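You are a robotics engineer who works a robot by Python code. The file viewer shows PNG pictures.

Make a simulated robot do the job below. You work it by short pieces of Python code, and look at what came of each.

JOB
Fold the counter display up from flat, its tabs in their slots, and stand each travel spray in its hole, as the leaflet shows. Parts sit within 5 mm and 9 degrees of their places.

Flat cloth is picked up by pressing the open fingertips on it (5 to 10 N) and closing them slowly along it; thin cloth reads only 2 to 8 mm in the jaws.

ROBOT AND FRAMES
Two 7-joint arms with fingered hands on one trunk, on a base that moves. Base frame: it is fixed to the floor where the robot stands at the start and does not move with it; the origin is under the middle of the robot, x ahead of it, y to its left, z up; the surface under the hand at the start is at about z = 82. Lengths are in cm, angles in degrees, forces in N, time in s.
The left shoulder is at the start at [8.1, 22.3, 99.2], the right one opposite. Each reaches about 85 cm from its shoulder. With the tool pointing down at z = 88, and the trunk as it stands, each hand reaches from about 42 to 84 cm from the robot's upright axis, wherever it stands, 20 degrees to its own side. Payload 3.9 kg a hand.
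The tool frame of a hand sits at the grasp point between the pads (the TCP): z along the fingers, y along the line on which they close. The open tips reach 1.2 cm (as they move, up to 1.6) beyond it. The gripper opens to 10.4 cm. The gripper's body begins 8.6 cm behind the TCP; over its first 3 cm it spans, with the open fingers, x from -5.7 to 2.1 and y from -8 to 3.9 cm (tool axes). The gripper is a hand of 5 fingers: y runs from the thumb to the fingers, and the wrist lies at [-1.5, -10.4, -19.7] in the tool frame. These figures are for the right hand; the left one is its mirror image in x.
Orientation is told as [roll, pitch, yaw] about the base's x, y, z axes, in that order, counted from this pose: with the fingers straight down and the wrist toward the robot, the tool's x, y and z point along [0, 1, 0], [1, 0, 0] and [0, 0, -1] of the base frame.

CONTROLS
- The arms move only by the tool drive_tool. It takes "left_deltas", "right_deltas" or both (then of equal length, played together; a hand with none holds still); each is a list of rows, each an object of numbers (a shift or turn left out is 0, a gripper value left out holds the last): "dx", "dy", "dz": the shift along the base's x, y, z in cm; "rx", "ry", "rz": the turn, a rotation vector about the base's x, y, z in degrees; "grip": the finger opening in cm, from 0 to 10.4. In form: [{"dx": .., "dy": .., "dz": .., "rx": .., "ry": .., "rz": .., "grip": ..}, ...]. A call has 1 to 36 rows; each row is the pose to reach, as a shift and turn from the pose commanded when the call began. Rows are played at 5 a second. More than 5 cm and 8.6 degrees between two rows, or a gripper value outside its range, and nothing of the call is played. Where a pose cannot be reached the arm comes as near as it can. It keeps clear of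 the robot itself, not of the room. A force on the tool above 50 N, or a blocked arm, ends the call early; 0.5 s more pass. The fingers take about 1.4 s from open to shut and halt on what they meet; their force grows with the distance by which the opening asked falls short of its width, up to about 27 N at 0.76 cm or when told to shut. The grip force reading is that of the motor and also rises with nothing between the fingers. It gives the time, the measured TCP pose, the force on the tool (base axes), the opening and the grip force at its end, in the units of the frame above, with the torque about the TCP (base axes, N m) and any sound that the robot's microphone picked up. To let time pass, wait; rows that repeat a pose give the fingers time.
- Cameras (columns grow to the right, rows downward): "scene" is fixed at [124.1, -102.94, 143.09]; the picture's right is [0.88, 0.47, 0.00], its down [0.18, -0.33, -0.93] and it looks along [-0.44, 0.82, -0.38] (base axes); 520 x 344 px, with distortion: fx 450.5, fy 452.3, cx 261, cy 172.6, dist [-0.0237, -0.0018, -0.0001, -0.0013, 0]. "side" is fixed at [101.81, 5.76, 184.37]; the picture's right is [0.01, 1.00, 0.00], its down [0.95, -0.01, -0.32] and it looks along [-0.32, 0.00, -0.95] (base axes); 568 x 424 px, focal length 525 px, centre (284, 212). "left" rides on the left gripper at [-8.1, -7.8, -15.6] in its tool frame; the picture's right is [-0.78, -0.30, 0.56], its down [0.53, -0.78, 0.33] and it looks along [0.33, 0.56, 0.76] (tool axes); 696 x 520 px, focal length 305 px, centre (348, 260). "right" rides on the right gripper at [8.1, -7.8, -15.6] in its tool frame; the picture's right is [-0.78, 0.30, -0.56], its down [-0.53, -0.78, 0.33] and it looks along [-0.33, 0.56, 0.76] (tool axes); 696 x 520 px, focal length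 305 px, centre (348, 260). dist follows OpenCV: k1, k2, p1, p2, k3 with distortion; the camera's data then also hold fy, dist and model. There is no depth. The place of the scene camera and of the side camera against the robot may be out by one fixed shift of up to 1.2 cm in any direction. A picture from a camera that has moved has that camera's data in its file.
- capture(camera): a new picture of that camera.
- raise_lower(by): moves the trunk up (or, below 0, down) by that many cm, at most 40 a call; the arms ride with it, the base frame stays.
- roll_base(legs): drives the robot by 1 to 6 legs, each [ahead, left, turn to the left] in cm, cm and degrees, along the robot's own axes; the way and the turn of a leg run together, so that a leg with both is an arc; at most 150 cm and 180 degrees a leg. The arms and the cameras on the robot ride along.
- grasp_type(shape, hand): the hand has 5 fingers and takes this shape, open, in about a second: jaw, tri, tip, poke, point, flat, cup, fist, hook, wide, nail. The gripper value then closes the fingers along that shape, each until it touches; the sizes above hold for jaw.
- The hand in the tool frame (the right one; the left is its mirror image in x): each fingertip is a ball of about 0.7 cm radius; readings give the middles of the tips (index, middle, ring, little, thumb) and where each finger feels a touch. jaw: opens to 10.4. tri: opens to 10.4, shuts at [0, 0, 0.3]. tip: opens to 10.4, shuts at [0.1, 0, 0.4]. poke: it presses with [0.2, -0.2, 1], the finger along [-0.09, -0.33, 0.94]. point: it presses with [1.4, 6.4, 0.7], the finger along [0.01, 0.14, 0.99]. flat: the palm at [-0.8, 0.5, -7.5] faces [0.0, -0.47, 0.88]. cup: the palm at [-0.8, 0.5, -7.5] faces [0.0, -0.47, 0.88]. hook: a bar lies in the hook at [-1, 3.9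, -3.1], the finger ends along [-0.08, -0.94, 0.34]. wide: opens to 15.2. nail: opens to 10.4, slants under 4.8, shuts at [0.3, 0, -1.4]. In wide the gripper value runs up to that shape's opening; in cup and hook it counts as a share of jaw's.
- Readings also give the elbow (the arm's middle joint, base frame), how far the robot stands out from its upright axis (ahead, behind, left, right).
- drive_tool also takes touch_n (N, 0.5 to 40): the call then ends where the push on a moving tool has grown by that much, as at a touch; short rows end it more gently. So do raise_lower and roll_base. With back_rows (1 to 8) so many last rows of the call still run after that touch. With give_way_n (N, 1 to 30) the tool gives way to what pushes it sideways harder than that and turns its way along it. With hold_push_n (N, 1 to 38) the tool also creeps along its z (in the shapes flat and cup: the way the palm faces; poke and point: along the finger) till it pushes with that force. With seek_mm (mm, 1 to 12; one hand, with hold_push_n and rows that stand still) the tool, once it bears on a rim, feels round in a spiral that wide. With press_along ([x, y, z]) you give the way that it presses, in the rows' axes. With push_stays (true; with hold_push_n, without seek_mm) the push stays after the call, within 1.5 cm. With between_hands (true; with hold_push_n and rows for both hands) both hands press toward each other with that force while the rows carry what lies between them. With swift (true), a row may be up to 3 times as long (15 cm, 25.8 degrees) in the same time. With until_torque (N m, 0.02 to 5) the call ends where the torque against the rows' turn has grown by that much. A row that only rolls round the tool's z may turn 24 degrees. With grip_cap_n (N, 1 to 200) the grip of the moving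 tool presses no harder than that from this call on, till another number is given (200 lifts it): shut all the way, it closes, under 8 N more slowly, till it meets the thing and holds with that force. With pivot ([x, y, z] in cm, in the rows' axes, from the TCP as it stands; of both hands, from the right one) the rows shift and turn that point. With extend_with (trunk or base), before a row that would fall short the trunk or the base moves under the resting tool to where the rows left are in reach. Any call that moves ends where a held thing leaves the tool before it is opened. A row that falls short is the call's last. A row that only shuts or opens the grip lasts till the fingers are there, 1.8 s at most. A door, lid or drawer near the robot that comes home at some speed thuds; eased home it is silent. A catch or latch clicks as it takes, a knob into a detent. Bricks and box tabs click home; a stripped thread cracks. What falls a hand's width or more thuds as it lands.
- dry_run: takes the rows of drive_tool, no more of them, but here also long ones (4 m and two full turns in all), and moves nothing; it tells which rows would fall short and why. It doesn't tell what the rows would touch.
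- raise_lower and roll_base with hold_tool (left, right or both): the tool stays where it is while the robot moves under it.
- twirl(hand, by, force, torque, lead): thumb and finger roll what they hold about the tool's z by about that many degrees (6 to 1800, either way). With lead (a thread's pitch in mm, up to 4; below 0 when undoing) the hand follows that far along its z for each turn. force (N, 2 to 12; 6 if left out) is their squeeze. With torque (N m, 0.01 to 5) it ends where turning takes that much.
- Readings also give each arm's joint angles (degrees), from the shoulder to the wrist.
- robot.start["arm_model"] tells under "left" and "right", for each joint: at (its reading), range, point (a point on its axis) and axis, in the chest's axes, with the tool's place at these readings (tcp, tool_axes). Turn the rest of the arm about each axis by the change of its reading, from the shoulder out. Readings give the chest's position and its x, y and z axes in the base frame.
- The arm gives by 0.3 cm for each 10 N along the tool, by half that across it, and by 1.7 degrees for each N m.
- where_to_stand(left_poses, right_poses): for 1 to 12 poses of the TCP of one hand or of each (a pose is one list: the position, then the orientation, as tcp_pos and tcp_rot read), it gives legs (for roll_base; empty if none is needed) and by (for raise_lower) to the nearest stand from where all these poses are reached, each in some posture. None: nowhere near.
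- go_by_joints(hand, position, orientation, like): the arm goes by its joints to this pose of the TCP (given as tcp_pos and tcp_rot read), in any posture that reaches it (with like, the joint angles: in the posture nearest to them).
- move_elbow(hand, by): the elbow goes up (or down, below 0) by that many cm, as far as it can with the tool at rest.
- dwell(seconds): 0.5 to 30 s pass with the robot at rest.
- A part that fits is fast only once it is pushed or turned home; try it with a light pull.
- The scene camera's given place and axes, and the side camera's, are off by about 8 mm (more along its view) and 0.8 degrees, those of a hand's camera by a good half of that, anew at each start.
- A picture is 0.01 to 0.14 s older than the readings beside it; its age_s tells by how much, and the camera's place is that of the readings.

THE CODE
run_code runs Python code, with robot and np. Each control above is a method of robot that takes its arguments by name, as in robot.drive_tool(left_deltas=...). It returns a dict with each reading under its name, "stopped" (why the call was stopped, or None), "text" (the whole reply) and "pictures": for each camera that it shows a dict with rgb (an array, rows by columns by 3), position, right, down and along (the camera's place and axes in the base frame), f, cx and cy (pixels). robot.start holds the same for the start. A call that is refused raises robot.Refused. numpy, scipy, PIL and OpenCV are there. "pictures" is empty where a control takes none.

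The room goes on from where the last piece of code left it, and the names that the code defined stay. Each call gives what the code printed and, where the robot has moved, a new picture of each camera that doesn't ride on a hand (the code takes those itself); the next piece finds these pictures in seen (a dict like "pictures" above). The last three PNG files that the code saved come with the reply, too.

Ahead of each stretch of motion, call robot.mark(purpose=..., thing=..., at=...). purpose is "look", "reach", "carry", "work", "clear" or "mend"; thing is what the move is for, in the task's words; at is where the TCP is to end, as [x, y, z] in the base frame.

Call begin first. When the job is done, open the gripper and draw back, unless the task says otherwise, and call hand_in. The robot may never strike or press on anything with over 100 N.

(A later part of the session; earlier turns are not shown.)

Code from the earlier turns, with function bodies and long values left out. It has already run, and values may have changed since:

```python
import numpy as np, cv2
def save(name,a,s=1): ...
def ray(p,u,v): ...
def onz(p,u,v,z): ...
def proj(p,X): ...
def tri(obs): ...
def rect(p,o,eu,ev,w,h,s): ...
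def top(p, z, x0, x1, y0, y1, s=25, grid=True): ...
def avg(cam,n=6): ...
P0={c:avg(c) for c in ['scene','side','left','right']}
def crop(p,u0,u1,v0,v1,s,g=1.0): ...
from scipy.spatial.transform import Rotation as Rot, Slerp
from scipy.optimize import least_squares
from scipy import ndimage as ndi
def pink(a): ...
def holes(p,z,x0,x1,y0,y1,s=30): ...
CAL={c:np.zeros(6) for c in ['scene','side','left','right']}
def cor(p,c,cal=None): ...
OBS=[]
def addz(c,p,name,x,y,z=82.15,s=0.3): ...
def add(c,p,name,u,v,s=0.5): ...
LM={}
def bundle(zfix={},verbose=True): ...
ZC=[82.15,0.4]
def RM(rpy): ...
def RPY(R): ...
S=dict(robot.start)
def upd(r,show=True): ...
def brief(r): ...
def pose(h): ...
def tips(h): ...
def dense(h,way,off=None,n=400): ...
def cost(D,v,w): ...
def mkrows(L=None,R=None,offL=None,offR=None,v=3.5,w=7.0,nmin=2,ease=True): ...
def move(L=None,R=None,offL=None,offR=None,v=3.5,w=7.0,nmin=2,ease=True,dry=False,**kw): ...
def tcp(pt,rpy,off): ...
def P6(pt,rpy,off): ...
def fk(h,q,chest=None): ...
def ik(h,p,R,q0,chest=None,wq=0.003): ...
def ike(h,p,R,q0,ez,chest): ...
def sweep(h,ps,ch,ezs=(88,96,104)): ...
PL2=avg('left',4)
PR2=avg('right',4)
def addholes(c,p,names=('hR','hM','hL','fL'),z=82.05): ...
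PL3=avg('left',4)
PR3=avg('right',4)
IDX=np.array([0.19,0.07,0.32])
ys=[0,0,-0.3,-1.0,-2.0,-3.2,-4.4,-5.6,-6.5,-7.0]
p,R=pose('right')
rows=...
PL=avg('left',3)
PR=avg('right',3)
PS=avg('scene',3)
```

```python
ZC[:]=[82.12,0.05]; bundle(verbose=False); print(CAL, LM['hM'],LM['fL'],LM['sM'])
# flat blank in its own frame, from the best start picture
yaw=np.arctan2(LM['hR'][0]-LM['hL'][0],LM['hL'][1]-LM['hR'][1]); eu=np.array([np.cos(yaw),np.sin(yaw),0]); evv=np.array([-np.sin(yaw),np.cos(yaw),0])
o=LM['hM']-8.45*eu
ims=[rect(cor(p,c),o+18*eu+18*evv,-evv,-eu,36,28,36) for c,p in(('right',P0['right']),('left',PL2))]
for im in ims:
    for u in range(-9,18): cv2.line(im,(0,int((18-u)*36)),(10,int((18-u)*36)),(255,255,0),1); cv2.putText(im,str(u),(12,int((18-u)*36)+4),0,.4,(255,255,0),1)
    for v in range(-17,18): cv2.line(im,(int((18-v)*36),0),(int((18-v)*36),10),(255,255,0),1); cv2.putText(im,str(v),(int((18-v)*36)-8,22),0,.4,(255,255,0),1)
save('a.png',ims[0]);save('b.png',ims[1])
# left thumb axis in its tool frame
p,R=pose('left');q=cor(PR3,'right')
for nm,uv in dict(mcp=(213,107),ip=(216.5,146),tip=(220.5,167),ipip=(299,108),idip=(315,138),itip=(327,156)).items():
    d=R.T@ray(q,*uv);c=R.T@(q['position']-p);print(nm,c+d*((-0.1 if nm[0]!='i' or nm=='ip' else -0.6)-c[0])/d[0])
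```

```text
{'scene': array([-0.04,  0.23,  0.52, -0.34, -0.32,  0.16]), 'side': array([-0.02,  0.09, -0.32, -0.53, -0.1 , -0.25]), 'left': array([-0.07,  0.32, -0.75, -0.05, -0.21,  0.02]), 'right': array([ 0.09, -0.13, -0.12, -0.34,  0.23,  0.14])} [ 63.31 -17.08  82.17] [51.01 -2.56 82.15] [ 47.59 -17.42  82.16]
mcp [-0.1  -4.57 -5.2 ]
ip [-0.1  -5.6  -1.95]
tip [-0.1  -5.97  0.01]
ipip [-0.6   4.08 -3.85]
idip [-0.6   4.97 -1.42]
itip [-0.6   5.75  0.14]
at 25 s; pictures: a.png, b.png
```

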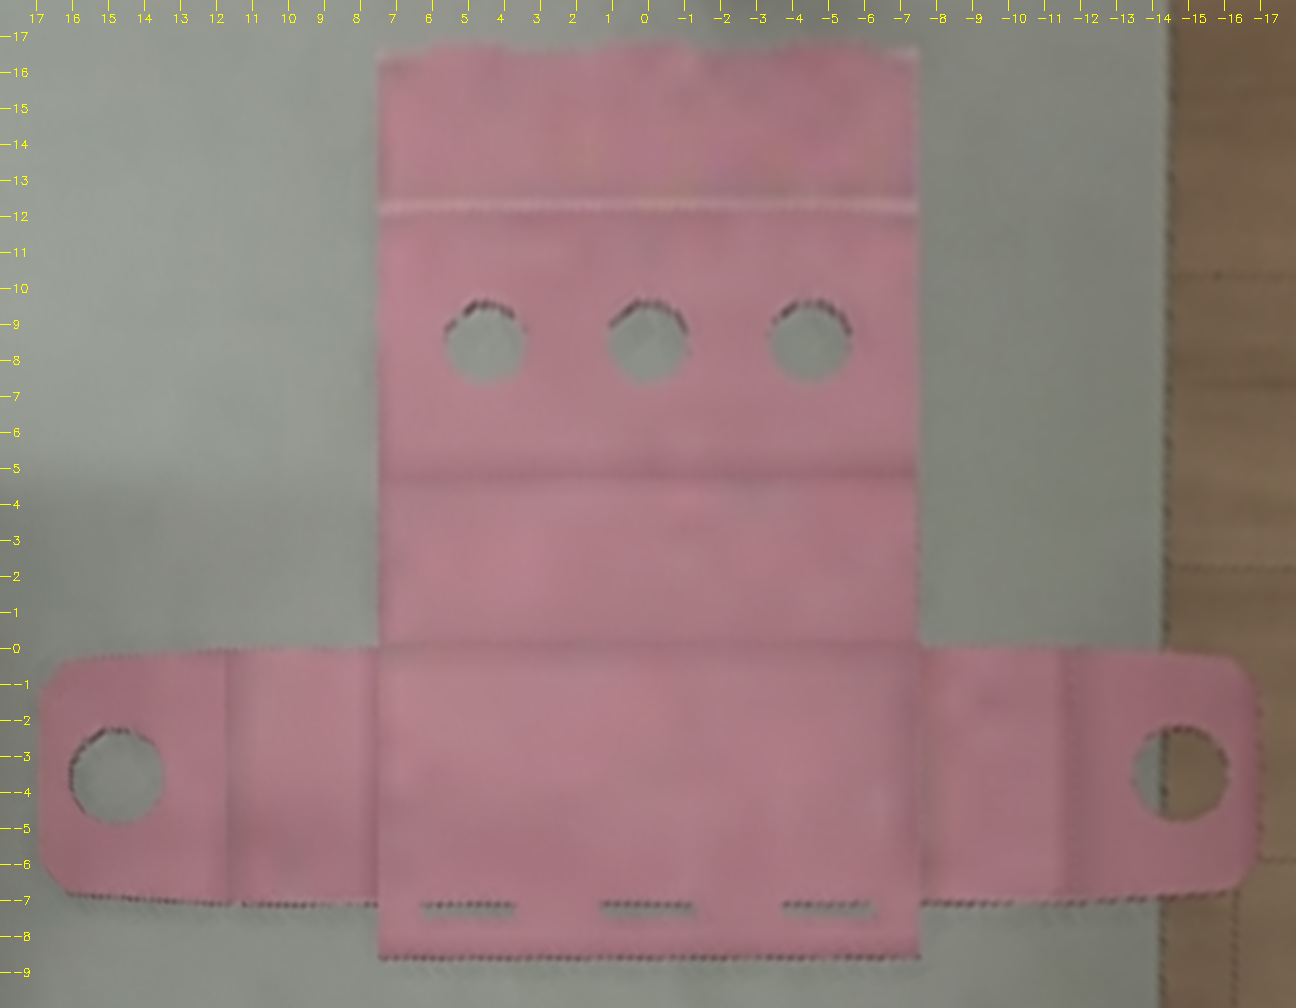

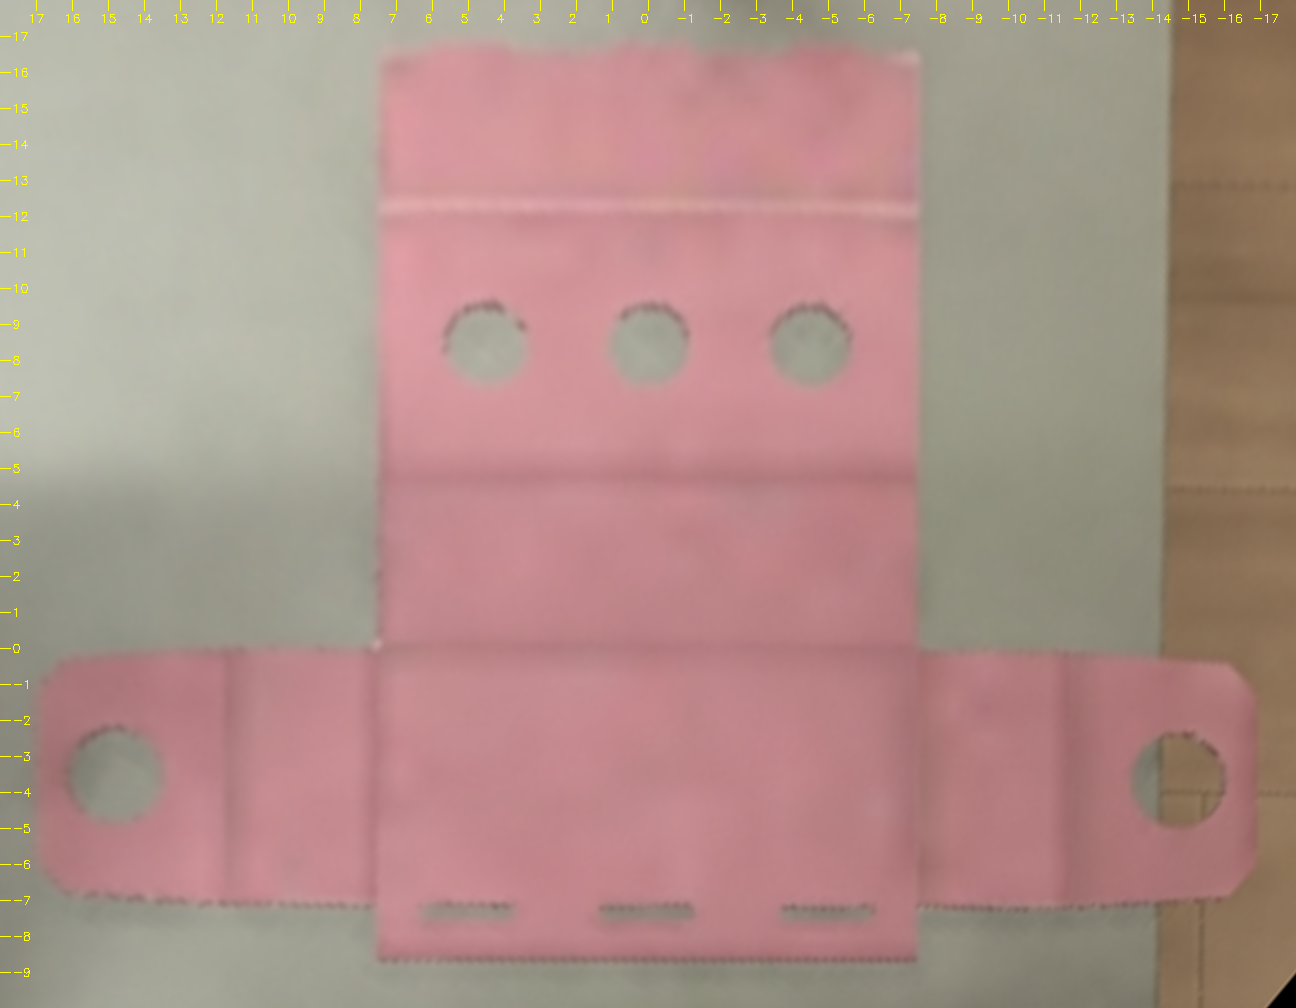

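```python
def circ(u,v,r,n=16): a=np.linspace(0,2*np.pi,n,endpoint=False); return np.stack([u+r*np.cos(a),v+r*np.sin(a)],1)
def box(u0,u1,v0,v1): return np.array([[u0,v0],[u1,v0],[u1,v1],[u0,v1]],float)
flap=np.array([[-7.1,11.65],[-6.8,16.05],[-5.9,16.95],[-1.2,16.95],[-0.3,16.05],[-0.02,11.65]])
M_=np.array([1,-1])
PAN=dict(base=[box(-8.58,0.08,-7.5,7.5)]+[box(-7.48,-7.08,c-1.33,c+1.33) for c in(-5,0,5)],
 wL=[box(-7.1,-0.02,7.5,11.65)],fL=[flap,circ(-3.55,14.75,1.3)],wR=[box(-7.1,-0.02,7.5,11.65)*M_],fR=[flap*M_,circ(-3.55,-14.75,1.3)],
 back=[box(0.08,4.8,-7.5,7.5)],top=[box(4.8,12.25,-7.5,7.5)]+[circ(8.5,c,1.1) for c in(-4.5,0,4.5)],
 front=[np.array([[12.25,-7.5],[16.5,-7.5],[16.5,-6.2],[16.75,-6],[16.75,-4],[16.5,-3.8],[16.5,-1.2],[16.75,-1],[16.75,1],[16.5,1.2],[16.5,3.8],[16.75,4],[16.75,6],[16.5,6.2],[16.5,7.5],[12.25,7.5]])])
HIN=dict(wL=('base',[0,7.5,0],[1,0,0]),fL=('wL',[0,11.65,0],[1,0,0]),wR=('base',[0,-7.5,0],[-1,0,0]),fR=('wR',[0,-11.65,0],[-1,0,0]),back=('base',[0.08,0,0],[0,-1,0]),top=('back',[4.8,0,0],[0,-1,0]),front=('top',[12.25,0,0],[0,-1,0]))
KEYS=['x','y','z','rx','ry','rz']+list(HIN)
def frames(c):
    F={'base':(Rot.from_euler('zxy',[c['rz'],c['rx'],c['ry']],degrees=True).as_matrix(),np.array([c['x'],c['y'],c['z']]))}
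    for n,(par,p,a) in HIN.items():
        Ri=Rot.from_rotvec(np.radians(c[n])*np.array(a,float)).as_matrix();R,t=F[par];F[n]=(R@Ri,t+R@(np.array(p)-Ri@p))
    return F
def cpt(c,pan,u,v,w=0): R,t=frames(c)[pan]; return t+R@[u,v,w]
SAM=[]
for n,ls in PAN.items():
    for li,l in enumerate(ls):
        for i in range(len(l)):
            a,b=l[i],l[(i+1)%len(l)];L_=np.linalg.norm(b-a);k=max(1,int(L_/0.6))
            if n=='base' and li>0 and L_<1: continue
            for f in(np.arange(k)+.5)/k: SAM.append((n,*(a+(b-a)*f),*((b-a)/L_),li))
SN=np.array([s[0] for s in SAM]);SU=np.array([[s[1],s[2],0] for s in SAM]);SD=np.array([[s[3],s[4],0] for s in SAM]);SL=np.array([s[5] for s in SAM])
def crease_of(n,u,v):
    for h,(par,p,a) in HIN.items():
        if n in(h,par):
            if a[0] and abs(v-p[1])<1e-3 and -7.1<u<0: return h
            if a[1] and abs(u-p[0])<1e-3: return h
    return ''
SC=np.array([crease_of(s[0],s[1],s[2]) for s in SAM])
def world(c):
    F=frames(c);X=np.zeros_like(SU);D=X.copy()
    for n,(R,t) in F.items(): m=SN==n;X[m]=SU[m]@R.T+t;D[m]=SD[m]@R.T
    return X,D
from matplotlib.path import Path as MPath
def visible(c,X,cam):
    vis=np.ones(len(X),bool)
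    for n,(R,t) in frames(c).items():
        o=R.T@(cam-t);Q=(X-t)@R;den=o[2]-Q[:,2];f=o[2]/np.where(abs(den)<1e-9,1e-9,den);I=o+(Q-o)*f[:,None]
        hit=(f>0)&((1-f)*np.linalg.norm(Q-o,axis=1)>0.25)&MPath(PAN[n][0]).contains_points(I[:,:2])
        for l in PAN[n][1:]: hit&=~MPath(l).contains_points(I[:,:2])
        vis&=~hit
    return vis
def cfit(c,pics,free,iters=(8,6,4,3,2,2),prior={},kp=[]):
    c=dict(c);c0=dict(c)
    feats=[]
    for p in pics:
        a=cv2.GaussianBlur(p['rgb'].astype(np.float32),(0,0),0.6);feats.append((pink(a),np.log(a.sum(-1)+20),a.sum(-1)))
    for rad in iters:
        X,D=world(c);tg=[]
        for p,(k,lum,sm) in zip(pics,feats):
            uv=proj(p,X);d=proj(p,X+0.05*D)-uv;d/=np.linalg.norm(d,axis=1)[:,None]+1e-9;nn=d[:,::-1]*[1,-1]
            ok=visible(c,X,p['position'])&((X-p['position'])@p['along']>2)&(uv>rad+2).all(1)&(uv[:,0]<k.shape[1]-rad-3)&(uv[:,1]<k.shape[0]-rad-3)
            ok&=np.array([s=='' or abs(c[s])>35 for s in SC])
            rr=rad*(1 if p['f']<400 else 0.5); ts=np.arange(-rr-1,rr+1.01,0.25);Q=uv[:,None]+ts[None,:,None]*nn[:,None]
            sm_=lambda im:ndi.map_coordinates(im,[Q[...,1],Q[...,0]],order=1,mode='nearest')
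            kk=sm_(k);ll=sm_(lum);g=np.abs(kk[:,8:]-kk[:,:-8])*3+0.35*np.abs(ll[:,8:]-ll[:,:-8]);g*=(np.maximum(kk[:,8:],kk[:,:-8])>0.17)
            g=g*(1-0.3*(ts[4:-4]/rr)**2);j=g.argmax(1);ok&=(g.max(1)>0.07)&(j>0)&(j<g.shape[1]-1)
            tg.append((ok,uv+ts[4:-4][j][:,None]*nn,nn))
        def res(x):
            cc=dict(c);cc.update(zip(free,x));X,_=world(cc)
            r=[((proj(p,X[ok])-t[ok])*nn[ok]).sum(1) for p,(ok,t,nn) in zip(pics,tg)]
            r.append([(cc[k]-c0[k])/prior.get(k,2 if k in 'xyz' else 20) for k in free])
            for p,pan,u,v,a,b in kp: r.append(3*(proj(p,cpt(cc,pan,u,v))-[a,b]))
            return np.concatenate(r)
        s=least_squares(res,[c[k] for k in free],loss='soft_l1' if rad>3 else 'cauchy',f_scale=1.0);c.update(zip(free,s.x))
    print({k:round(float(v),2) for k,v in c.items()},'n',[int(t[0].sum()) for t in tg],'med',round(float(np.median(abs(s.fun))),2));return c
def kfit(c,kp,free):
    c=dict(c);c0=dict(c)
    def res(x):
        cc=dict(c);cc.update(zip(free,x));return np.concatenate([proj(p,cpt(cc,pan,u,v))-[a,b] for p,pan,u,v,a,b in kp]+[[(cc[k]-c0[k])/(5 if k in 'xyz' else 60) for k in free]])
    s=least_squares(res,[c[k] for k in free],loss='soft_l1');c.update(zip(free,s.x));print({k:round(float(v),2) for k,v in c.items()},s.fun[:2*len(kp)].round(1));return c
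def overlay(c,p,size=620,pad=18,g=0.8,draw=True):
    X,_=world(c);uv=proj(p,X);H_,W_=p['rgb'].shape[:2];fr=(X-p['position'])@p['along']>1
    m=fr&(uv[:,0]>0)&(uv[:,0]<W_)&(uv[:,1]>0)&(uv[:,1]<H_)
    if m.sum()<3: return np.zeros((size,size,3),np.uint8)
    lo=uv[m].min(0)-pad;hi=uv[m].max(0)+pad;n=int(min(max(hi-lo),H_));u0=int(np.clip((lo[0]+hi[0]-n)/2,0,W_-n));v0=int(np.clip((lo[1]+hi[1]-n)/2,0,H_-n))
    s=size/n;a=crop(p,u0,u0+n,v0,v0+n,s,g);a=np.ascontiguousarray(cv2.resize(a,(size,size)))
    if draw:
        for q in uv[visible(c,X,p['position'])&fr]: cv2.circle(a,(int((q[0]-u0+.5)*s),int((q[1]-v0+.5)*s)),1,(0,255,255),-1)
    return a
def look(n=3):
    global V
    V={c:cor(avg(c,n),c) for c in('scene','side','left','right')};return V
def show(c,draw=True,name='a.png',size=620):
    o=[overlay(c,V[k],size,draw=draw) for k in('scene','side','left','right')];save(name,np.vstack([np.hstack(o[:2]),np.hstack(o[2:])]))
look()
C=dict(x=54.8,y=-26.3,z=84,rx=20,ry=0,rz=1.5,wL=0,fL=0,wR=0,fR=0,back=0,top=0,front=0)
kp=[(V['right'],'fL',-3.55,14.75,371,58.7),(V['right'],'fR',-3.55,-14.75,296,448),(V['right'],'base',-7.28,0,296.3,187),(V['right'],'base',-8.58,-7.5,245,295),(V['right'],'base',-8.58,7.5,303,87),
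(V['scene'],'top',8.5,0,192,240.5),(V['scene'],'fL',-3.55,14.75,181.5,186),(V['side'],'top',8.5,0,126,185),(V['side'],'fL',-3.55,14.75,185.5,115)]
C=kfit(C,kp,['x','y','z','rx','ry','rz','wL','wR'])
C=cfit(C,[V['scene'],V['side'],V['right']],KEYS,iters=(4,3,2,2),prior=dict(back=3,top=3,front=3))
show(C)
print(cpt(C,'base',-3,7.5),cpt(C,'fL',-6.8,16.05),cpt(C,'base',-2.5,-7.5))
```

```text
Traceback (most recent call last):
  File "code19", line 37, in <module>
    from matplotlib.path import Path as MPath
ModuleNotFoundError: No module named 'matplotlib'
at 25 s; pictures: none, as the robot has not moved
```

```python
def inpoly(l,Q):
    x,y=Q[:,0:1],Q[:,1:2];a=l;b=np.roll(l,-1,0)
    return (((a[:,1]>y)!=(b[:,1]>y))&(x<(b[:,0]-a[:,0])*(y-a[:,1])/(b[:,1]-a[:,1]+1e-12)+a[:,0])).sum(1)%2==1
def visible(c,X,cam):
    vis=np.ones(len(X),bool)
    for n,(R,t) in frames(c).items():
        o=R.T@(cam-t);Q=(X-t)@R;den=o[2]-Q[:,2];f=o[2]/np.where(abs(den)<1e-9,1e-9,den);I=o+(Q-o)*f[:,None]
        hit=(f>0)&((1-f)*np.linalg.norm(Q-o,axis=1)>0.25)&inpoly(PAN[n][0],I[:,:2])
        for l in PAN[n][1:]: hit&=~inpoly(l,I[:,:2])
        vis&=~hit
    return vis
def cfit(c,pics,free,iters=(8,6,4,3,2,2),prior={},kp=[]):
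    c=dict(c);c0=dict(c)
    feats=[]
    for p in pics:
        a=cv2.GaussianBlur(p['rgb'].astype(np.float32),(0,0),0.6);feats.append((pink(a),np.log(a.sum(-1)+20),a.sum(-1)))
    for rad in iters:
        X,D=world(c);tg=[]
        for p,(k,lum,sm) in zip(pics,feats):
            uv=proj(p,X);d=proj(p,X+0.05*D)-uv;d/=np.linalg.norm(d,axis=1)[:,None]+1e-9;nn=d[:,::-1]*[1,-1]
            ok=visible(c,X,p['position'])&((X-p['position'])@p['along']>2)&(uv>rad+2).all(1)&(uv[:,0]<k.shape[1]-rad-3)&(uv[:,1]<k.shape[0]-rad-3)
            ok&=np.array([s=='' or abs(c[s])>35 for s in SC])
            rr=rad*(1 if p['f']<400 else 0.5); ts=np.arange(-rr-1,rr+1.01,0.25);Q=np.nan_to_num(uv[:,None]+ts[None,:,None]*nn[:,None]).clip(-10,1000)
            sm_=lambda im:ndi.map_coordinates(im,[Q[...,1],Q[...,0]],order=1,mode='nearest')
            kk=sm_(k);ll=sm_(lum);g=np.abs(kk[:,8:]-kk[:,:-8])*3+0.35*np.abs(ll[:,8:]-ll[:,:-8]);g*=(np.maximum(kk[:,8:],kk[:,:-8])>0.17)
            g=g*(1-0.3*(ts[4:-4]/rr)**2);j=g.argmax(1);ok&=(g.max(1)>0.07)&(j>0)&(j<g.shape[1]-1)
            tg.append((ok,uv+ts[4:-4][j][:,None]*nn,nn))
        def res(x):
            cc=dict(c);cc.update(zip(free,x));X,_=world(cc)
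            r=[((proj(p,X[ok])-t[ok])*nn[ok]).sum(1) for p,(ok,t,nn) in zip(pics,tg)]
            r.append([(cc[k]-c0[k])/prior.get(k,2 if k in 'xyz' else 20) for k in free])
            for p,pan,u,v,a,b in kp: r.append(3*(proj(p,cpt(cc,pan,u,v))-[a,b]))
            return np.concatenate(r)
        s=least_squares(res,[c[k] for k in free],loss='soft_l1' if rad>3 else 'cauchy',f_scale=1.0,max_nfev=15);c.update(zip(free,s.x))
    print({k:round(float(v),2) for k,v in c.items()},'n',[int(t[0].sum()) for t in tg],'med',round(float(np.median(abs(s.fun))),2));return c
def kfit(c,kp,free):
    c=dict(c);c0=dict(c)
    def res(x):
        cc=dict(c);cc.update(zip(free,x));return np.concatenate([proj(p,cpt(cc,pan,u,v))-[a,b] for p,pan,u,v,a,b in kp]+[[(cc[k]-c0[k])/(5 if k in 'xyz' else 60) for k in free]])
    s=least_squares(res,[c[k] for k in free],loss='soft_l1');c.update(zip(free,s.x));print({k:round(float(v),2) for k,v in c.items()},s.fun[:2*len(kp)].round(1));return c
def overlay(c,p,size=620,pad=18,g=0.8,draw=True):
    X,_=world(c);uv=proj(p,X);H_,W_=p['rgb'].shape[:2];fr=(X-p['position'])@p['along']>1
    m=fr&(uv[:,0]>0)&(uv[:,0]<W_)&(uv[:,1]>0)&(uv[:,1]<H_)
    if m.sum()<3: return np.zeros((size,size,3),np.uint8)
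    lo=uv[m].min(0)-pad;hi=uv[m].max(0)+pad;n=int(min(max(hi-lo),H_));u0=int(np.clip((lo[0]+hi[0]-n)/2,0,W_-n));v0=int(np.clip((lo[1]+hi[1]-n)/2,0,H_-n))
    s=size/n;a=crop(p,u0,u0+n,v0,v0+n,s,g);a=np.ascontiguousarray(cv2.resize(a,(size,size)))
    if draw:
        for q in uv[visible(c,X,p['position'])&m]: cv2.circle(a,(int((q[0]-u0+.5)*s),int((q[1]-v0+.5)*s)),1,(0,255,255),-1)
    return a
def look(n=3):
    global V
    V={c:cor(avg(c,n),c) for c in('scene','side','left','right')};return V
def show(c,draw=True,name='a.png',size=620):
    o=[overlay(c,V[k],size,draw=draw) for k in('scene','side','left','right')];save(name,np.vstack([np.hstack(o[:2]),np.hstack(o[2:])]))
look()
C=dict(x=54.8,y=-26.3,z=84,rx=20,ry=0,rz=1.5,wL=0,fL=0,wR=0,fR=0,back=0,top=0,front=0)
kp=[(V['right'],'fL',-3.55,14.75,371,58.7),(V['right'],'fR',-3.55,-14.75,296,448),(V['right'],'base',-7.28,0,296.3,187),(V['right'],'base',-8.58,-7.5,245,295),(V['right'],'base',-8.58,7.5,303,87),
(V['scene'],'top',8.5,0,192,240.5),(V['scene'],'fL',-3.55,14.75,181.5,186),(V['side'],'top',8.5,0,126,185),(V['side'],'fL',-3.55,14.75,185.5,115)]
C=kfit(C,kp,['x','y','z','rx','ry','rz','wL','wR'])
C=cfit(C,[V['scene'],V['side'],V['right']],KEYS,iters=(4,3,2,2),prior=dict(back=3,top=3,front=3))
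show(C)
print(cpt(C,'base',-3,7.5),cpt(C,'fL',-6.8,16.05),cpt(C,'base',-2.5,-7.5))
```

```text
{'x': 54.87, 'y': -26.64, 'z': 84.97, 'rx': 26.65, 'ry': 1.68, 'rz': 2.31, 'wL': 2.44, 'fL': 0.0, 'wR': -0.83, 'fR': 0.0, 'back': 0.0, 'top': 0.0, 'front': 0.0} [ 0.3  1.4  0.2 -0.3 -0.4 -0.3  0.1  0.1 -0.2 -0.3  0.3  0.1 -0.2  0.  -0.4  0.2 -0.8 -1.5]
{'x': 54.92, 'y': -26.69, 'z': 84.94, 'rx': 27.76, 'ry': -1.46, 'rz': 0.96, 'wL': 0.97, 'fL': 1.54, 'wR': 3.45, 'fR': -4.09, 'back': -4.29, 'top': 2.78, 'front': -1.93} n [268, 256, 220] med 0.28
[ 51.71 -20.1   88.33] [ 47.66 -12.72  92.41] [ 52.63 -33.37  81.37]
at 25 s; pictures: a.png
```

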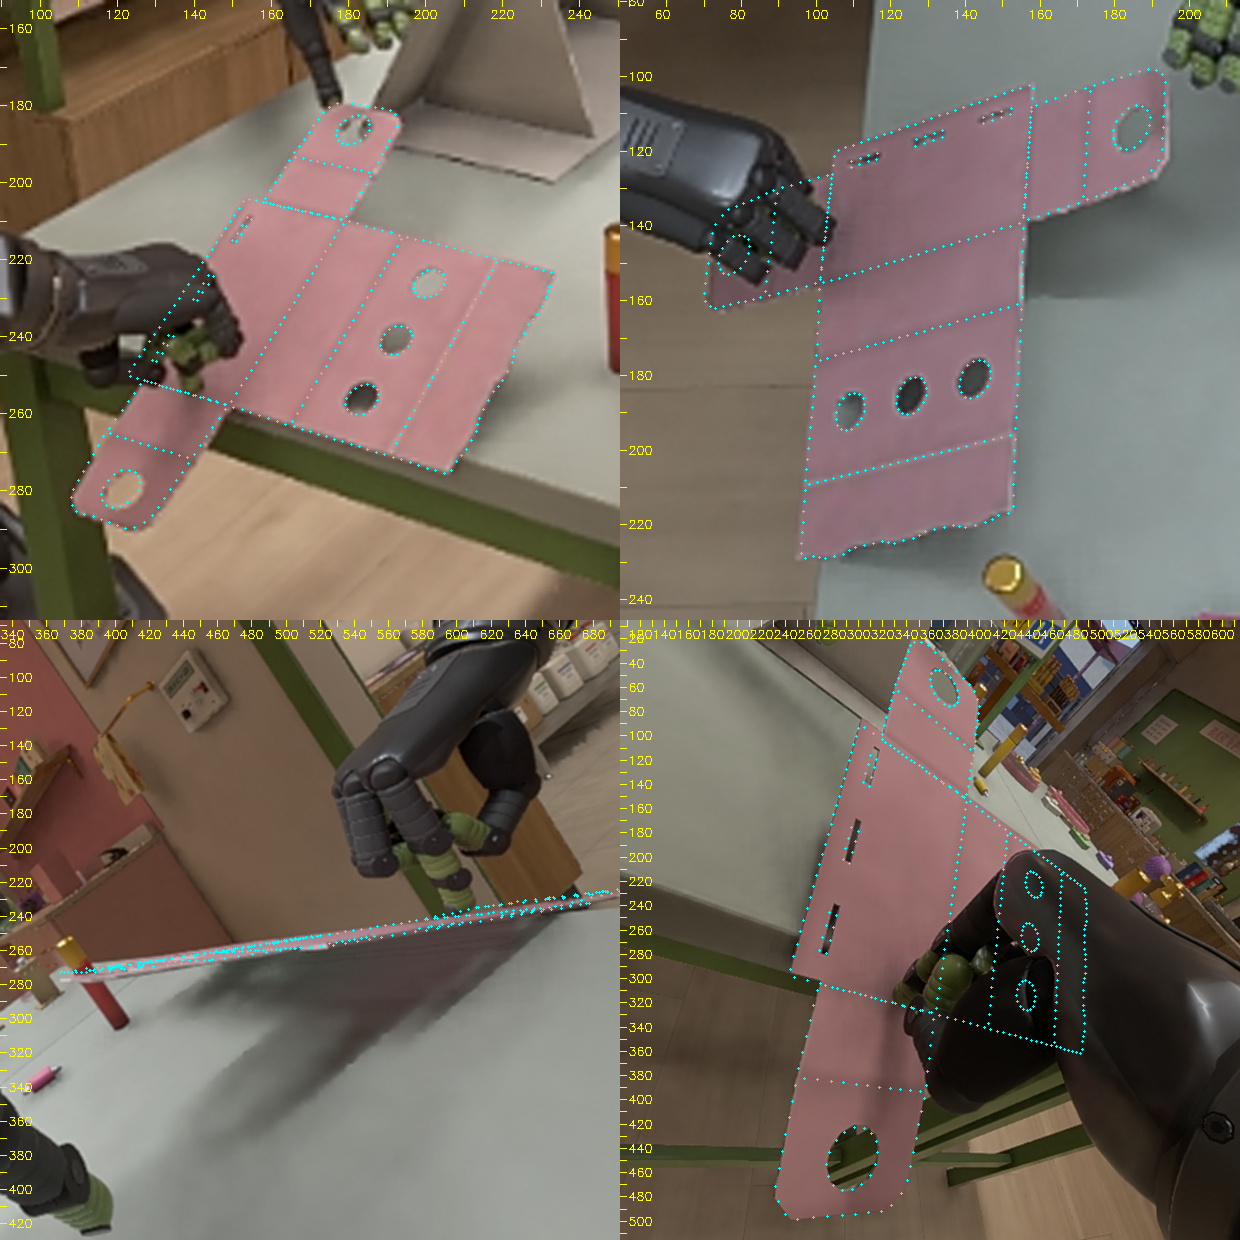

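```python
THUMB=np.array(S['left_fingertips'][4]);print(THUMB)
OL=(0,-70,-30)
robot.mark(purpose='reach',thing='left side wall of the display',at=list(tcp((49.6,-13.0,86.3),OL,THUMB)))
move(L=[((49.6,-13.0,86.3),OL)],offL=THUMB,dry=True)
move(L=[((49.6,-13.0,86.3),OL)],offL=THUMB,v=2.5,w=6)
print(tips('left')[4],S['left_joint angles'])
robot.mark(purpose='reach',thing='base panel of the display',at=list(pose('right')[0]+[0,0,1.0]))
upd(robot.drive_tool(right_deltas=[dict(dz=z) for z in(0.08,0.16,0.25,0.35,0.5,0.7,1.0)]))
look();C['rx']=14;C['y']=-26.1;C['z']=83.5
C=cfit(C,[V['scene'],V['side'],V['right']],['x','y','z','rx','ry','rz','wL','fL'])
show(C)
```

```text
[-0.05 -5.83  0.14]
{'left_deltas': 5} every row is in reach
left fingertips at the last pose, as now bent (base frame): [[52.8, -15.6, 97.1], [53.8, -14.1, 97.2], [54.4, -12.5, 97.4], [53.5, -10.3, 97.8], [49.6, -13.0, 86.2]]
t 26.5 stopped: None
  left [51.11, -14.07, 91.77] [-0.4, -69.6, -29.8] F [-0.2, -0.4, 0.6] w 10.41 gf 0.1 elb [18.9, 25.36, 85.88]
  right [52.62, -33.74, 82.59] [0.1, -19.5, 74.9] F [0.5, 0.8, 0.9] w 0.0 gf 0.1 elb [25.57, -68.12, 94.31]
  > right_touch: [[0.49, 0.54, 1.18], -, -, -, -]
  > left joints allow a turn about the tool's z of: [290.0, -120.0]
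[ 49.43 -13.17  86.26] [62.1, 53.7, -63.1, 128.0, -42.2, -37.0, 100.2]
t 28.4 stopped: None
  left [51.09, -14.06, 91.72] [-0.4, -69.6, -29.8] F [0.2, 0.5, 0.4] w 10.41 gf 0.1 elb [18.9, 25.36, 85.88]
  right [52.63, -33.67, 83.42] [0.1, -19.5, 74.9] F [-0.3, 0.1, 0.6] w 0.0 gf 0.0 elb [25.6, -68.04, 94.79]
  > right joints allow a turn about the tool's z of: [220.0, -140.0]
{'x': 54.87, 'y': -25.91, 'z': 83.13, 'rx': 12.06, 'ry': -0.16, 'rz': 0.46, 'wL': -11.09, 'fL': 30.35, 'wR': 3.45, 'fR': -4.09, 'back': -4.29, 'top': 2.78, 'front': -1.93} n [183, 102, 133] med 0.47
at 28 s; pictures: scene, side, a.png
```

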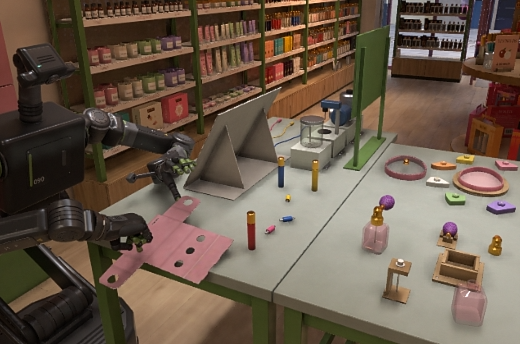

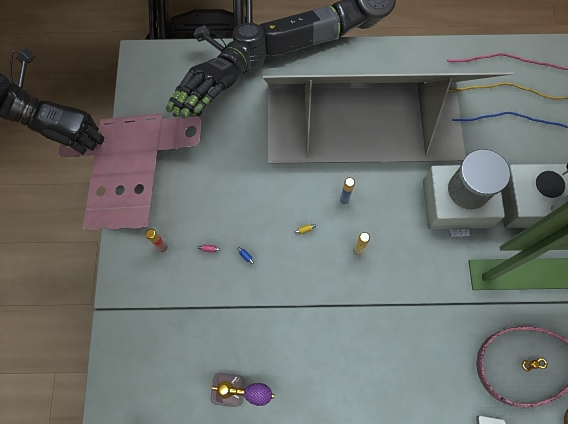

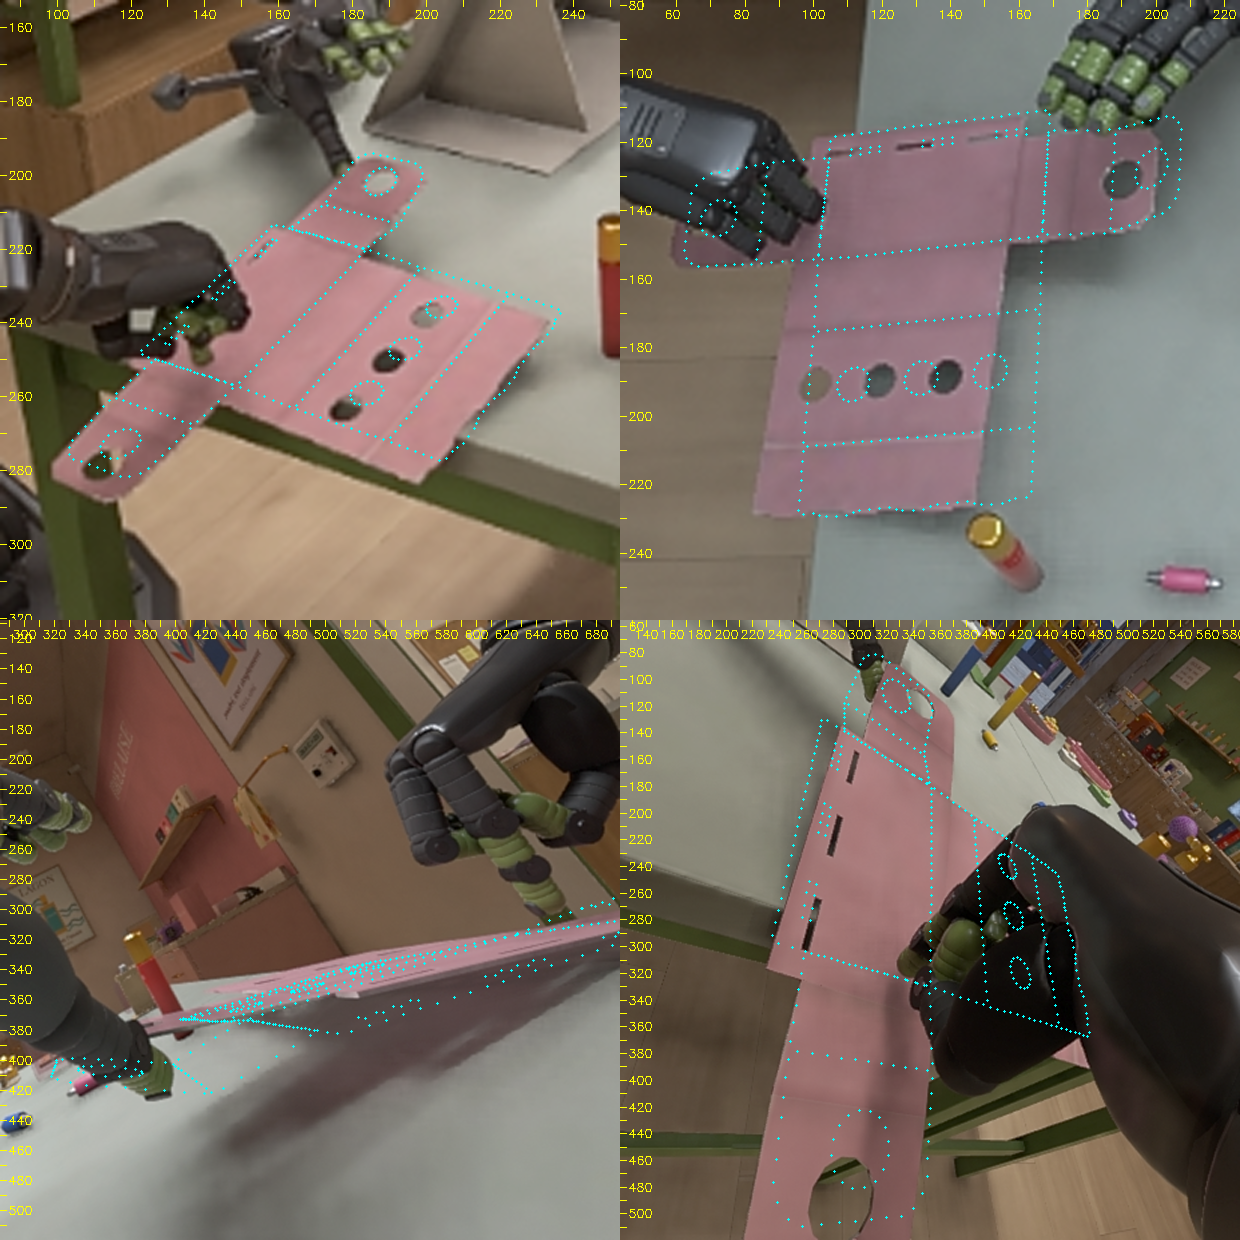

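```python
C.update(wL=0,fL=0,wR=0,fR=0,back=0,top=0,front=0)
kp=[(V['right'],'base',-7.28,0,283,211),(V['right'],'base',-8.58,-7.5,231,316),(V['right'],'base',-8.58,7.5,293,135),
(V['scene'],'top',8.5,0,189.3,250),(V['scene'],'fL',-3.55,14.75,187.5,201.5),(V['scene'],'fR',-3.55,-14.75,111.5,278),(V['side'],'top',8.5,0,119,189.5),(V['side'],'top',8.5,-4.5,100.3,190.7),(V['side'],'fL',-3.55,14.75,190,130.7)]
C=kfit(C,kp,['x','y','z','rx','ry','rz','wL'])
C=cfit(C,[V['scene'],V['side'],V['right']],['x','y','z','rx','ry','rz','wL','fL','wR','back'],iters=(4,3,2,2))
show(C)
print(cpt(C,'base',-3,7.5),cpt(C,'fL',-6.8,16.05),cpt(C,'fL',-7.1,11.65),cpt(C,'base',-2.5,-7.5))
```

```text
{'x': 55.3, 'y': -27.84, 'z': 83.52, 'rx': 16.62, 'ry': 0.84, 'rz': -2.86, 'wL': -2.91, 'fL': 0.0, 'wR': 0.0, 'fR': 0.0, 'back': 0.0, 'top': 0.0, 'front': 0.0} [ 0.4  4.6  0.  -0.7 -3.2 -3.   0.2  0.4  0.3 -0.1  0.3  0.1 -0.6  0.4 -0.6  0.4 -0.5  0.4]
{'x': 55.27, 'y': -27.82, 'z': 83.46, 'rx': 15.63, 'ry': -1.18, 'rz': -2.94, 'wL': -0.55, 'fL': 1.18, 'wR': 1.0, 'fR': 0.0, 'back': -2.87, 'top': 0.0, 'front': 0.0} n [268, 253, 224] med 0.28
[ 52.62 -20.46  85.46] [ 49.22 -12.05  87.76] [ 48.72 -16.25  86.52] [ 52.43 -34.91  81.41]
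at 28 s; pictures: a.png
```

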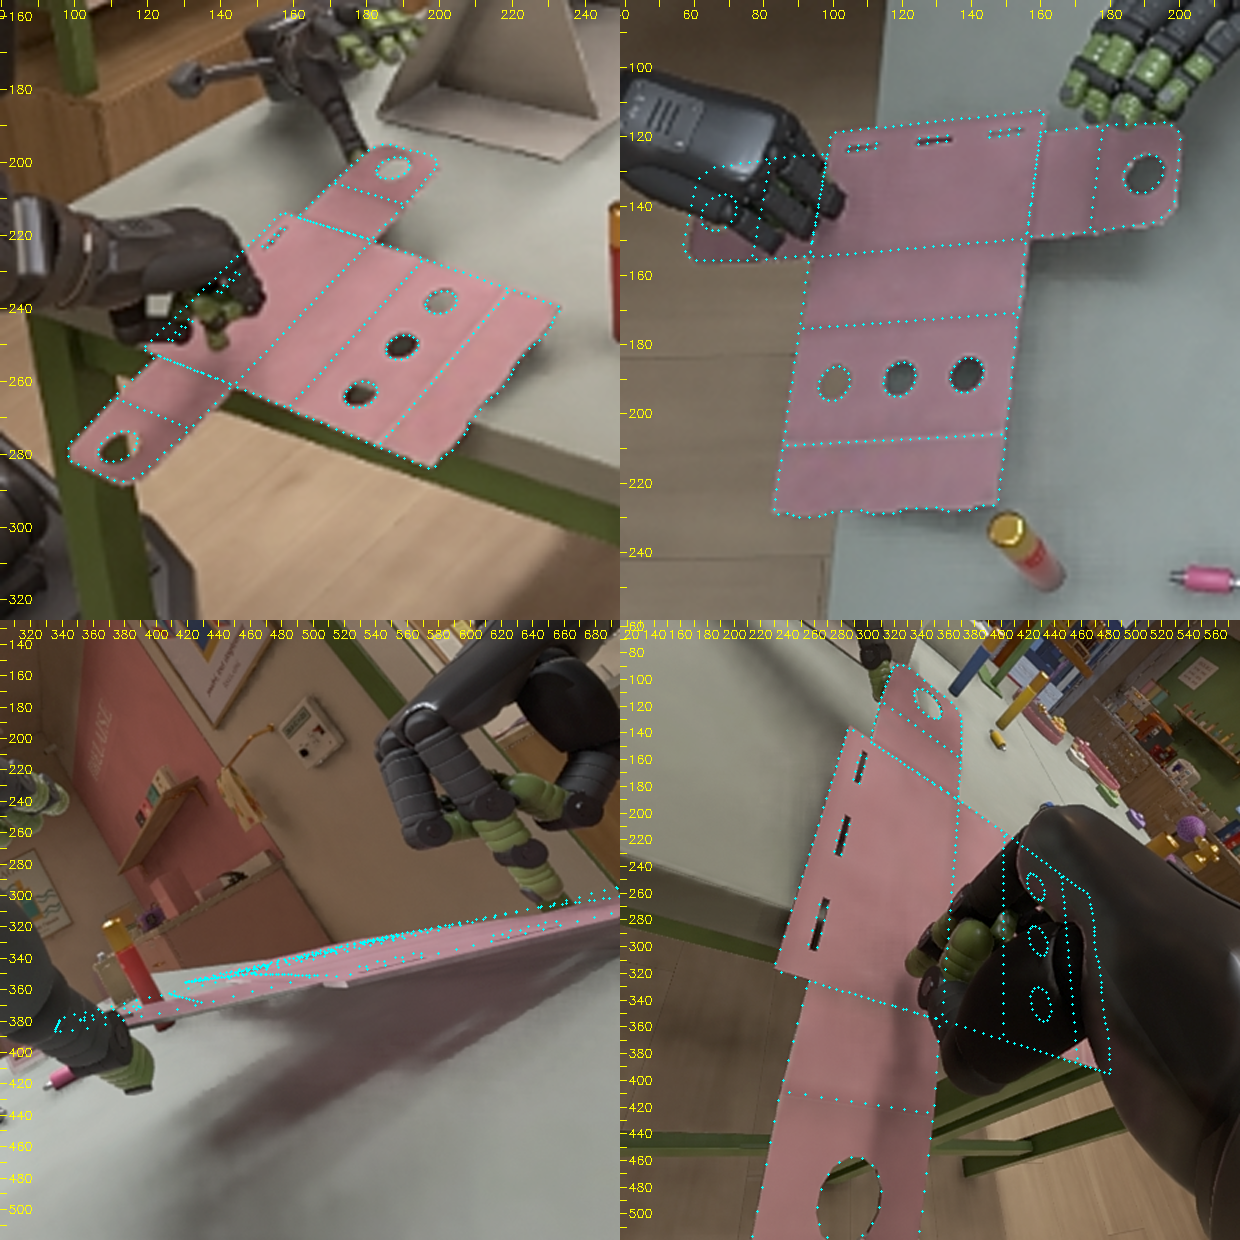

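```python
OR=(0,-19.3,75)
robot.mark(purpose='reach',thing='base panel of the display',at=list(tcp((51.3,-28.6,82.85),OR,IDX)))
move(R=[((52.2,-32.3,84.3),OR),((51.3,-28.9,84.7),OR),((51.3,-28.6,83.35),OR)],offR=IDX,v=1.3)
robot.mark(purpose='work',thing='left side wall of the display',at=list(tcp((51.0,-14.6,85.6),OL,THUMB)))
move(L=[((51.0,-14.6,85.6),OL)],offL=THUMB,R=[((51.3,-28.6,82.9),OR)],offR=IDX,v=0.6)
upd(robot.drive_tool(right_deltas=[{}]*5,hold_push_n=8,press_along=[0,0,-1],push_stays=True))
print(tips('right')[0],S['right_fingertips'][0],tips('left')[4])
look();C.update(rx=0,ry=0,y=-27.6,z=82.1,wL=40,back=0,wR=0)
C=cfit(C,[V['scene'],V['side'],V['right'],V['left']],['x','y','rz','wL','fL'],iters=(14,10,6,4,3,2))
show(C)
```

```text
t 30.3 stopped: None
  left [51.08, -14.05, 91.72] [-0.4, -69.6, -29.8] F [0.8, -0.1, -0.1] w 10.37 gf 0.0 elb [18.97, 25.47, 85.97]
  right [51.35, -28.81, 83.75] [-0.2, -19.2, 75.0] F [-0.9, 0.1, 1.9] w 0.0 gf 0.1 elb [27.02, -66.28, 94.97]
  > right_touch: [[0.5, 0.41, 1.06], -, -, -, -]
  > right joints allow a turn about the tool's z of: [190.0, -140.0]
t 32.4 stopped: stopped in row 5 (left hand): the arm was blocked (forearm on something outside); the commanded pose is now the measured one
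  left [52.1, -13.83, 92.15] [2.5, -71.0, -31.8] F [-0.1, 0.4, 0.6] w 9.76 gf 0.0 elb [20.06, 25.42, 87.21]
  right [51.39, -28.9, 83.8] [-0.3, -19.2, 75.1] F [-0.5, 0.0, 0.4] w 0.0 gf 0.1 elb [27.09, -66.25, 94.71]
  > right_touch: [[0.53, 0.42, 1.11], -, -, -, -]
  > left joints allow a turn about the tool's z of: [290.0, -130.0]
  > right joints allow a turn about the tool's z of: [190.0, -140.0]
  > the left forearm leant on something, up to 55 N
  > hardest press of base, trunk or arm so far: 53 N
  > stops so far: 1
  > stopped in row 5 (left hand): the arm was blocked (forearm on something outside); the commanded pose is now the measured one
t 34.3 stopped: None
  left [52.05, -13.81, 92.13] [2.5, -71.0, -31.7] F [-0.4, 0.5, 0.0] w 9.52 gf 0.1 elb [19.7, 25.32, 87.07]
  right [51.47, -28.7, 83.06] [-0.1, -19.3, 75.2] F [-1.4, -0.1, 5.3] w 0.0 gf 0.0 elb [27.22, -66.23, 94.84]
  > left_mean force: [0.07, 0.17, -0.35]
  > left_touch: [-, -, -, -, [-0.38, -5.22, 0.4]]
  > right_mean force: [0.07, -0.47, 3.46]
  > right_still pressing with: 8
  > right_touch: [[0.48, 0.38, 0.98], -, -, -, -]
  > right joints allow a turn about the tool's z of: [190.0, -140.0]
  > hardest press of base, trunk or arm so far: 53 N
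  > stops so far: 1
[ 51.34 -28.59  82.73] [0.15, -0.04, 0.34] [ 50.43 -12.92  86.6 ]
{'x': 55.67, 'y': -27.93, 'z': 82.1, 'rx': 0.0, 'ry': 0.0, 'rz': -7.65, 'wL': 38.06, 'fL': 6.53, 'wR': 0.0, 'fR': 0.0, 'back': 0.0, 'top': 0.0, 'front': 0.0} n [288, 275, 196, 216] med 0.26
at 38 s; hardest press of base, trunk or arm so far: 53 N; pictures: scene, side, a.png
```

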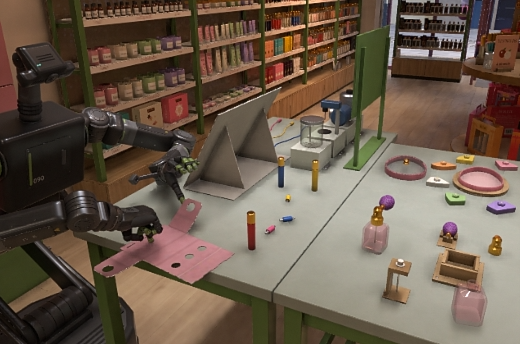

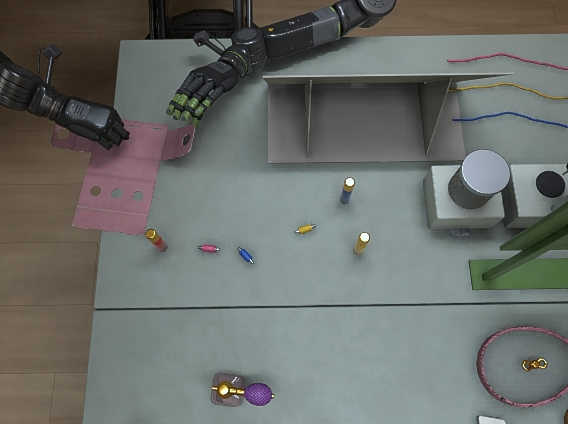

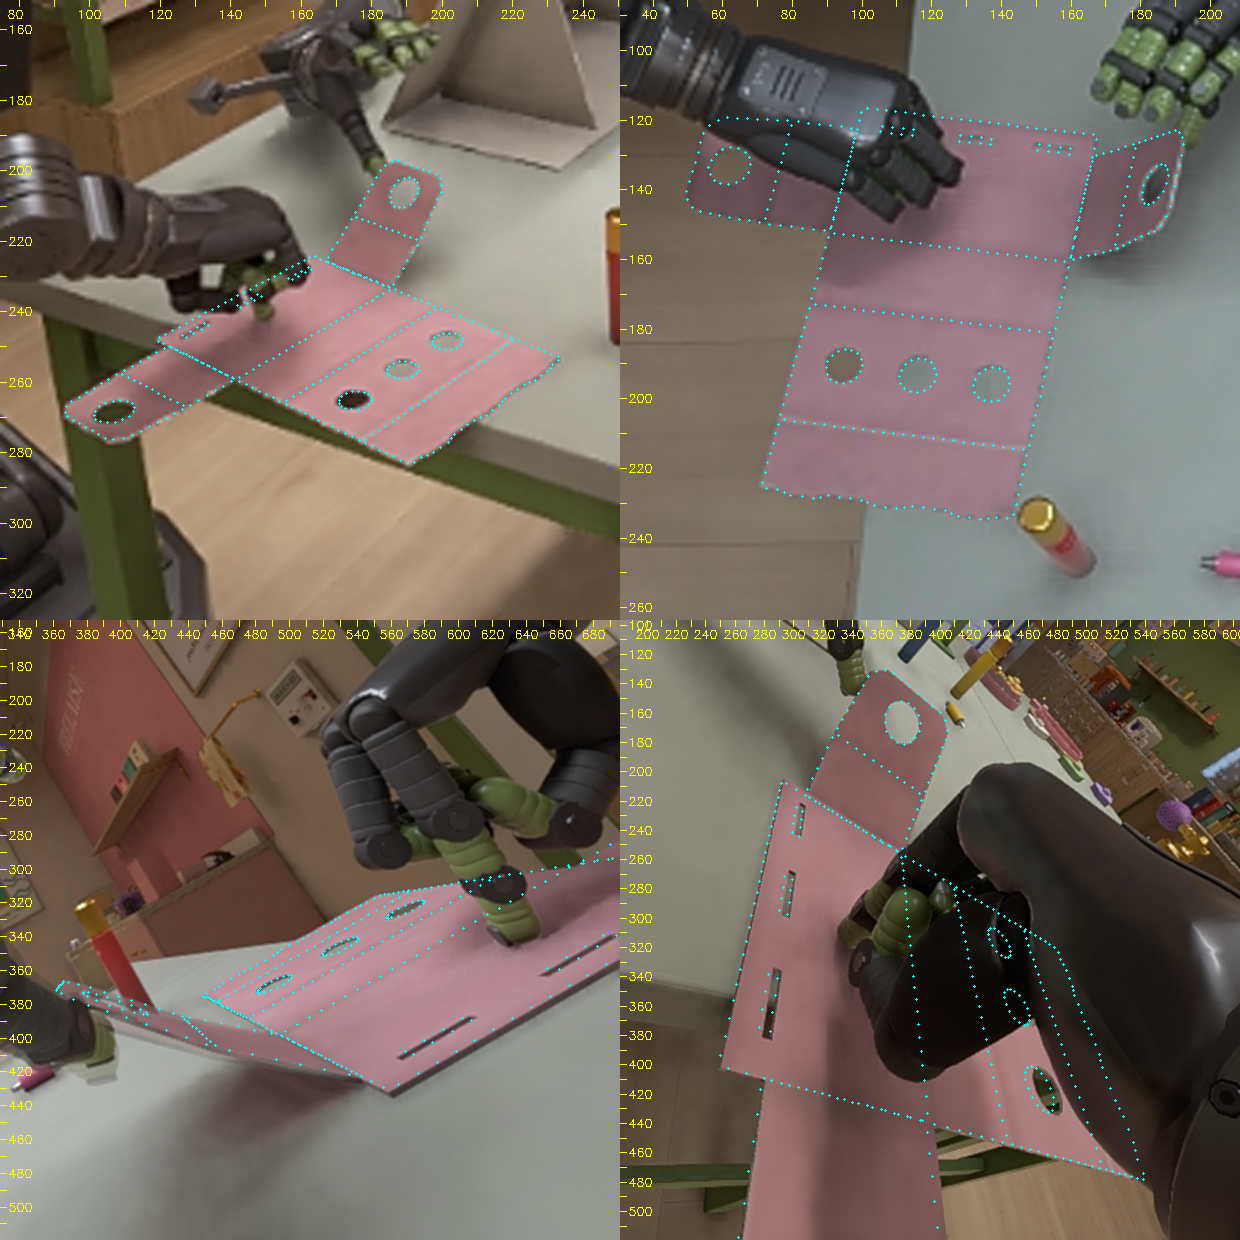

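```python
r=robot.capture(camera='left');upd(r);print(S['left_fingertips'],S['left_joint angles'])
robot.mark(purpose='mend',thing='left forearm off the table edge',at=list(pose('left')[0]))
upd(robot.move_elbow(hand='left',by=12))
print(S['left_fingertips'],S['left_joint angles'],tips('left')[4],S['chest position'])
look(2)
C=cfit(C,[V['scene'],V['side'],V['right'],V['left']],['x','y','rz','wL','fL'],iters=(14,10,6,4,3,2))
show(C)
```

```text
t None stopped: None
  > taken
[[-0.62, 5.94, 0.29], [1.11, 5.93, 0.44], [2.78, 6.06, 0.07], [4.31, 5.7, -1.83], [-0.1, -5.83, 0.05]] [66.2, 53.4, -68.0, 125.4, -46.8, -38.5, 105.1]
t 39.6 stopped: None
  left [52.06, -13.85, 92.16] [2.4, -71.0, -31.8] F [-0.8, 0.4, -0.4] w 10.38 gf 0.0 elb [23.93, 25.25, 98.76]
  right [51.5, -28.85, 83.02] [-0.1, -19.4, 75.2] F [-1.5, -1.9, 7.2] w 0.0 gf 0.0 elb [27.29, -66.11, 94.5]
  > right_still pressing with: 8
  > right_touch: [[0.4, 0.61, 1.12], -, -, -, -]
  > hardest press of base, trunk or arm so far: 53 N
  > stops so far: 1
[[-0.62, 5.94, 0.29], [1.11, 5.93, 0.44], [2.78, 6.06, 0.07], [4.31, 5.7, -1.83], [-0.08, -5.94, 0.08]] [104.9, 53.3, -113.2, 125.6, -50.8, -57.1, 126.7] [ 50.44 -12.94  86.52] [-0.79, -22.22, 100.26]
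{'x': 55.7, 'y': -27.86, 'z': 82.1, 'rx': 0.0, 'ry': 0.0, 'rz': -7.83, 'wL': 35.72, 'fL': 8.96, 'wR': 0.0, 'fR': 0.0, 'back': 0.0, 'top': 0.0, 'front': 0.0} n [290, 278, 215, 212] med 0.26
at 40 s; hardest press of base, trunk or arm so far: 53 N; pictures: scene, side, a.png
```

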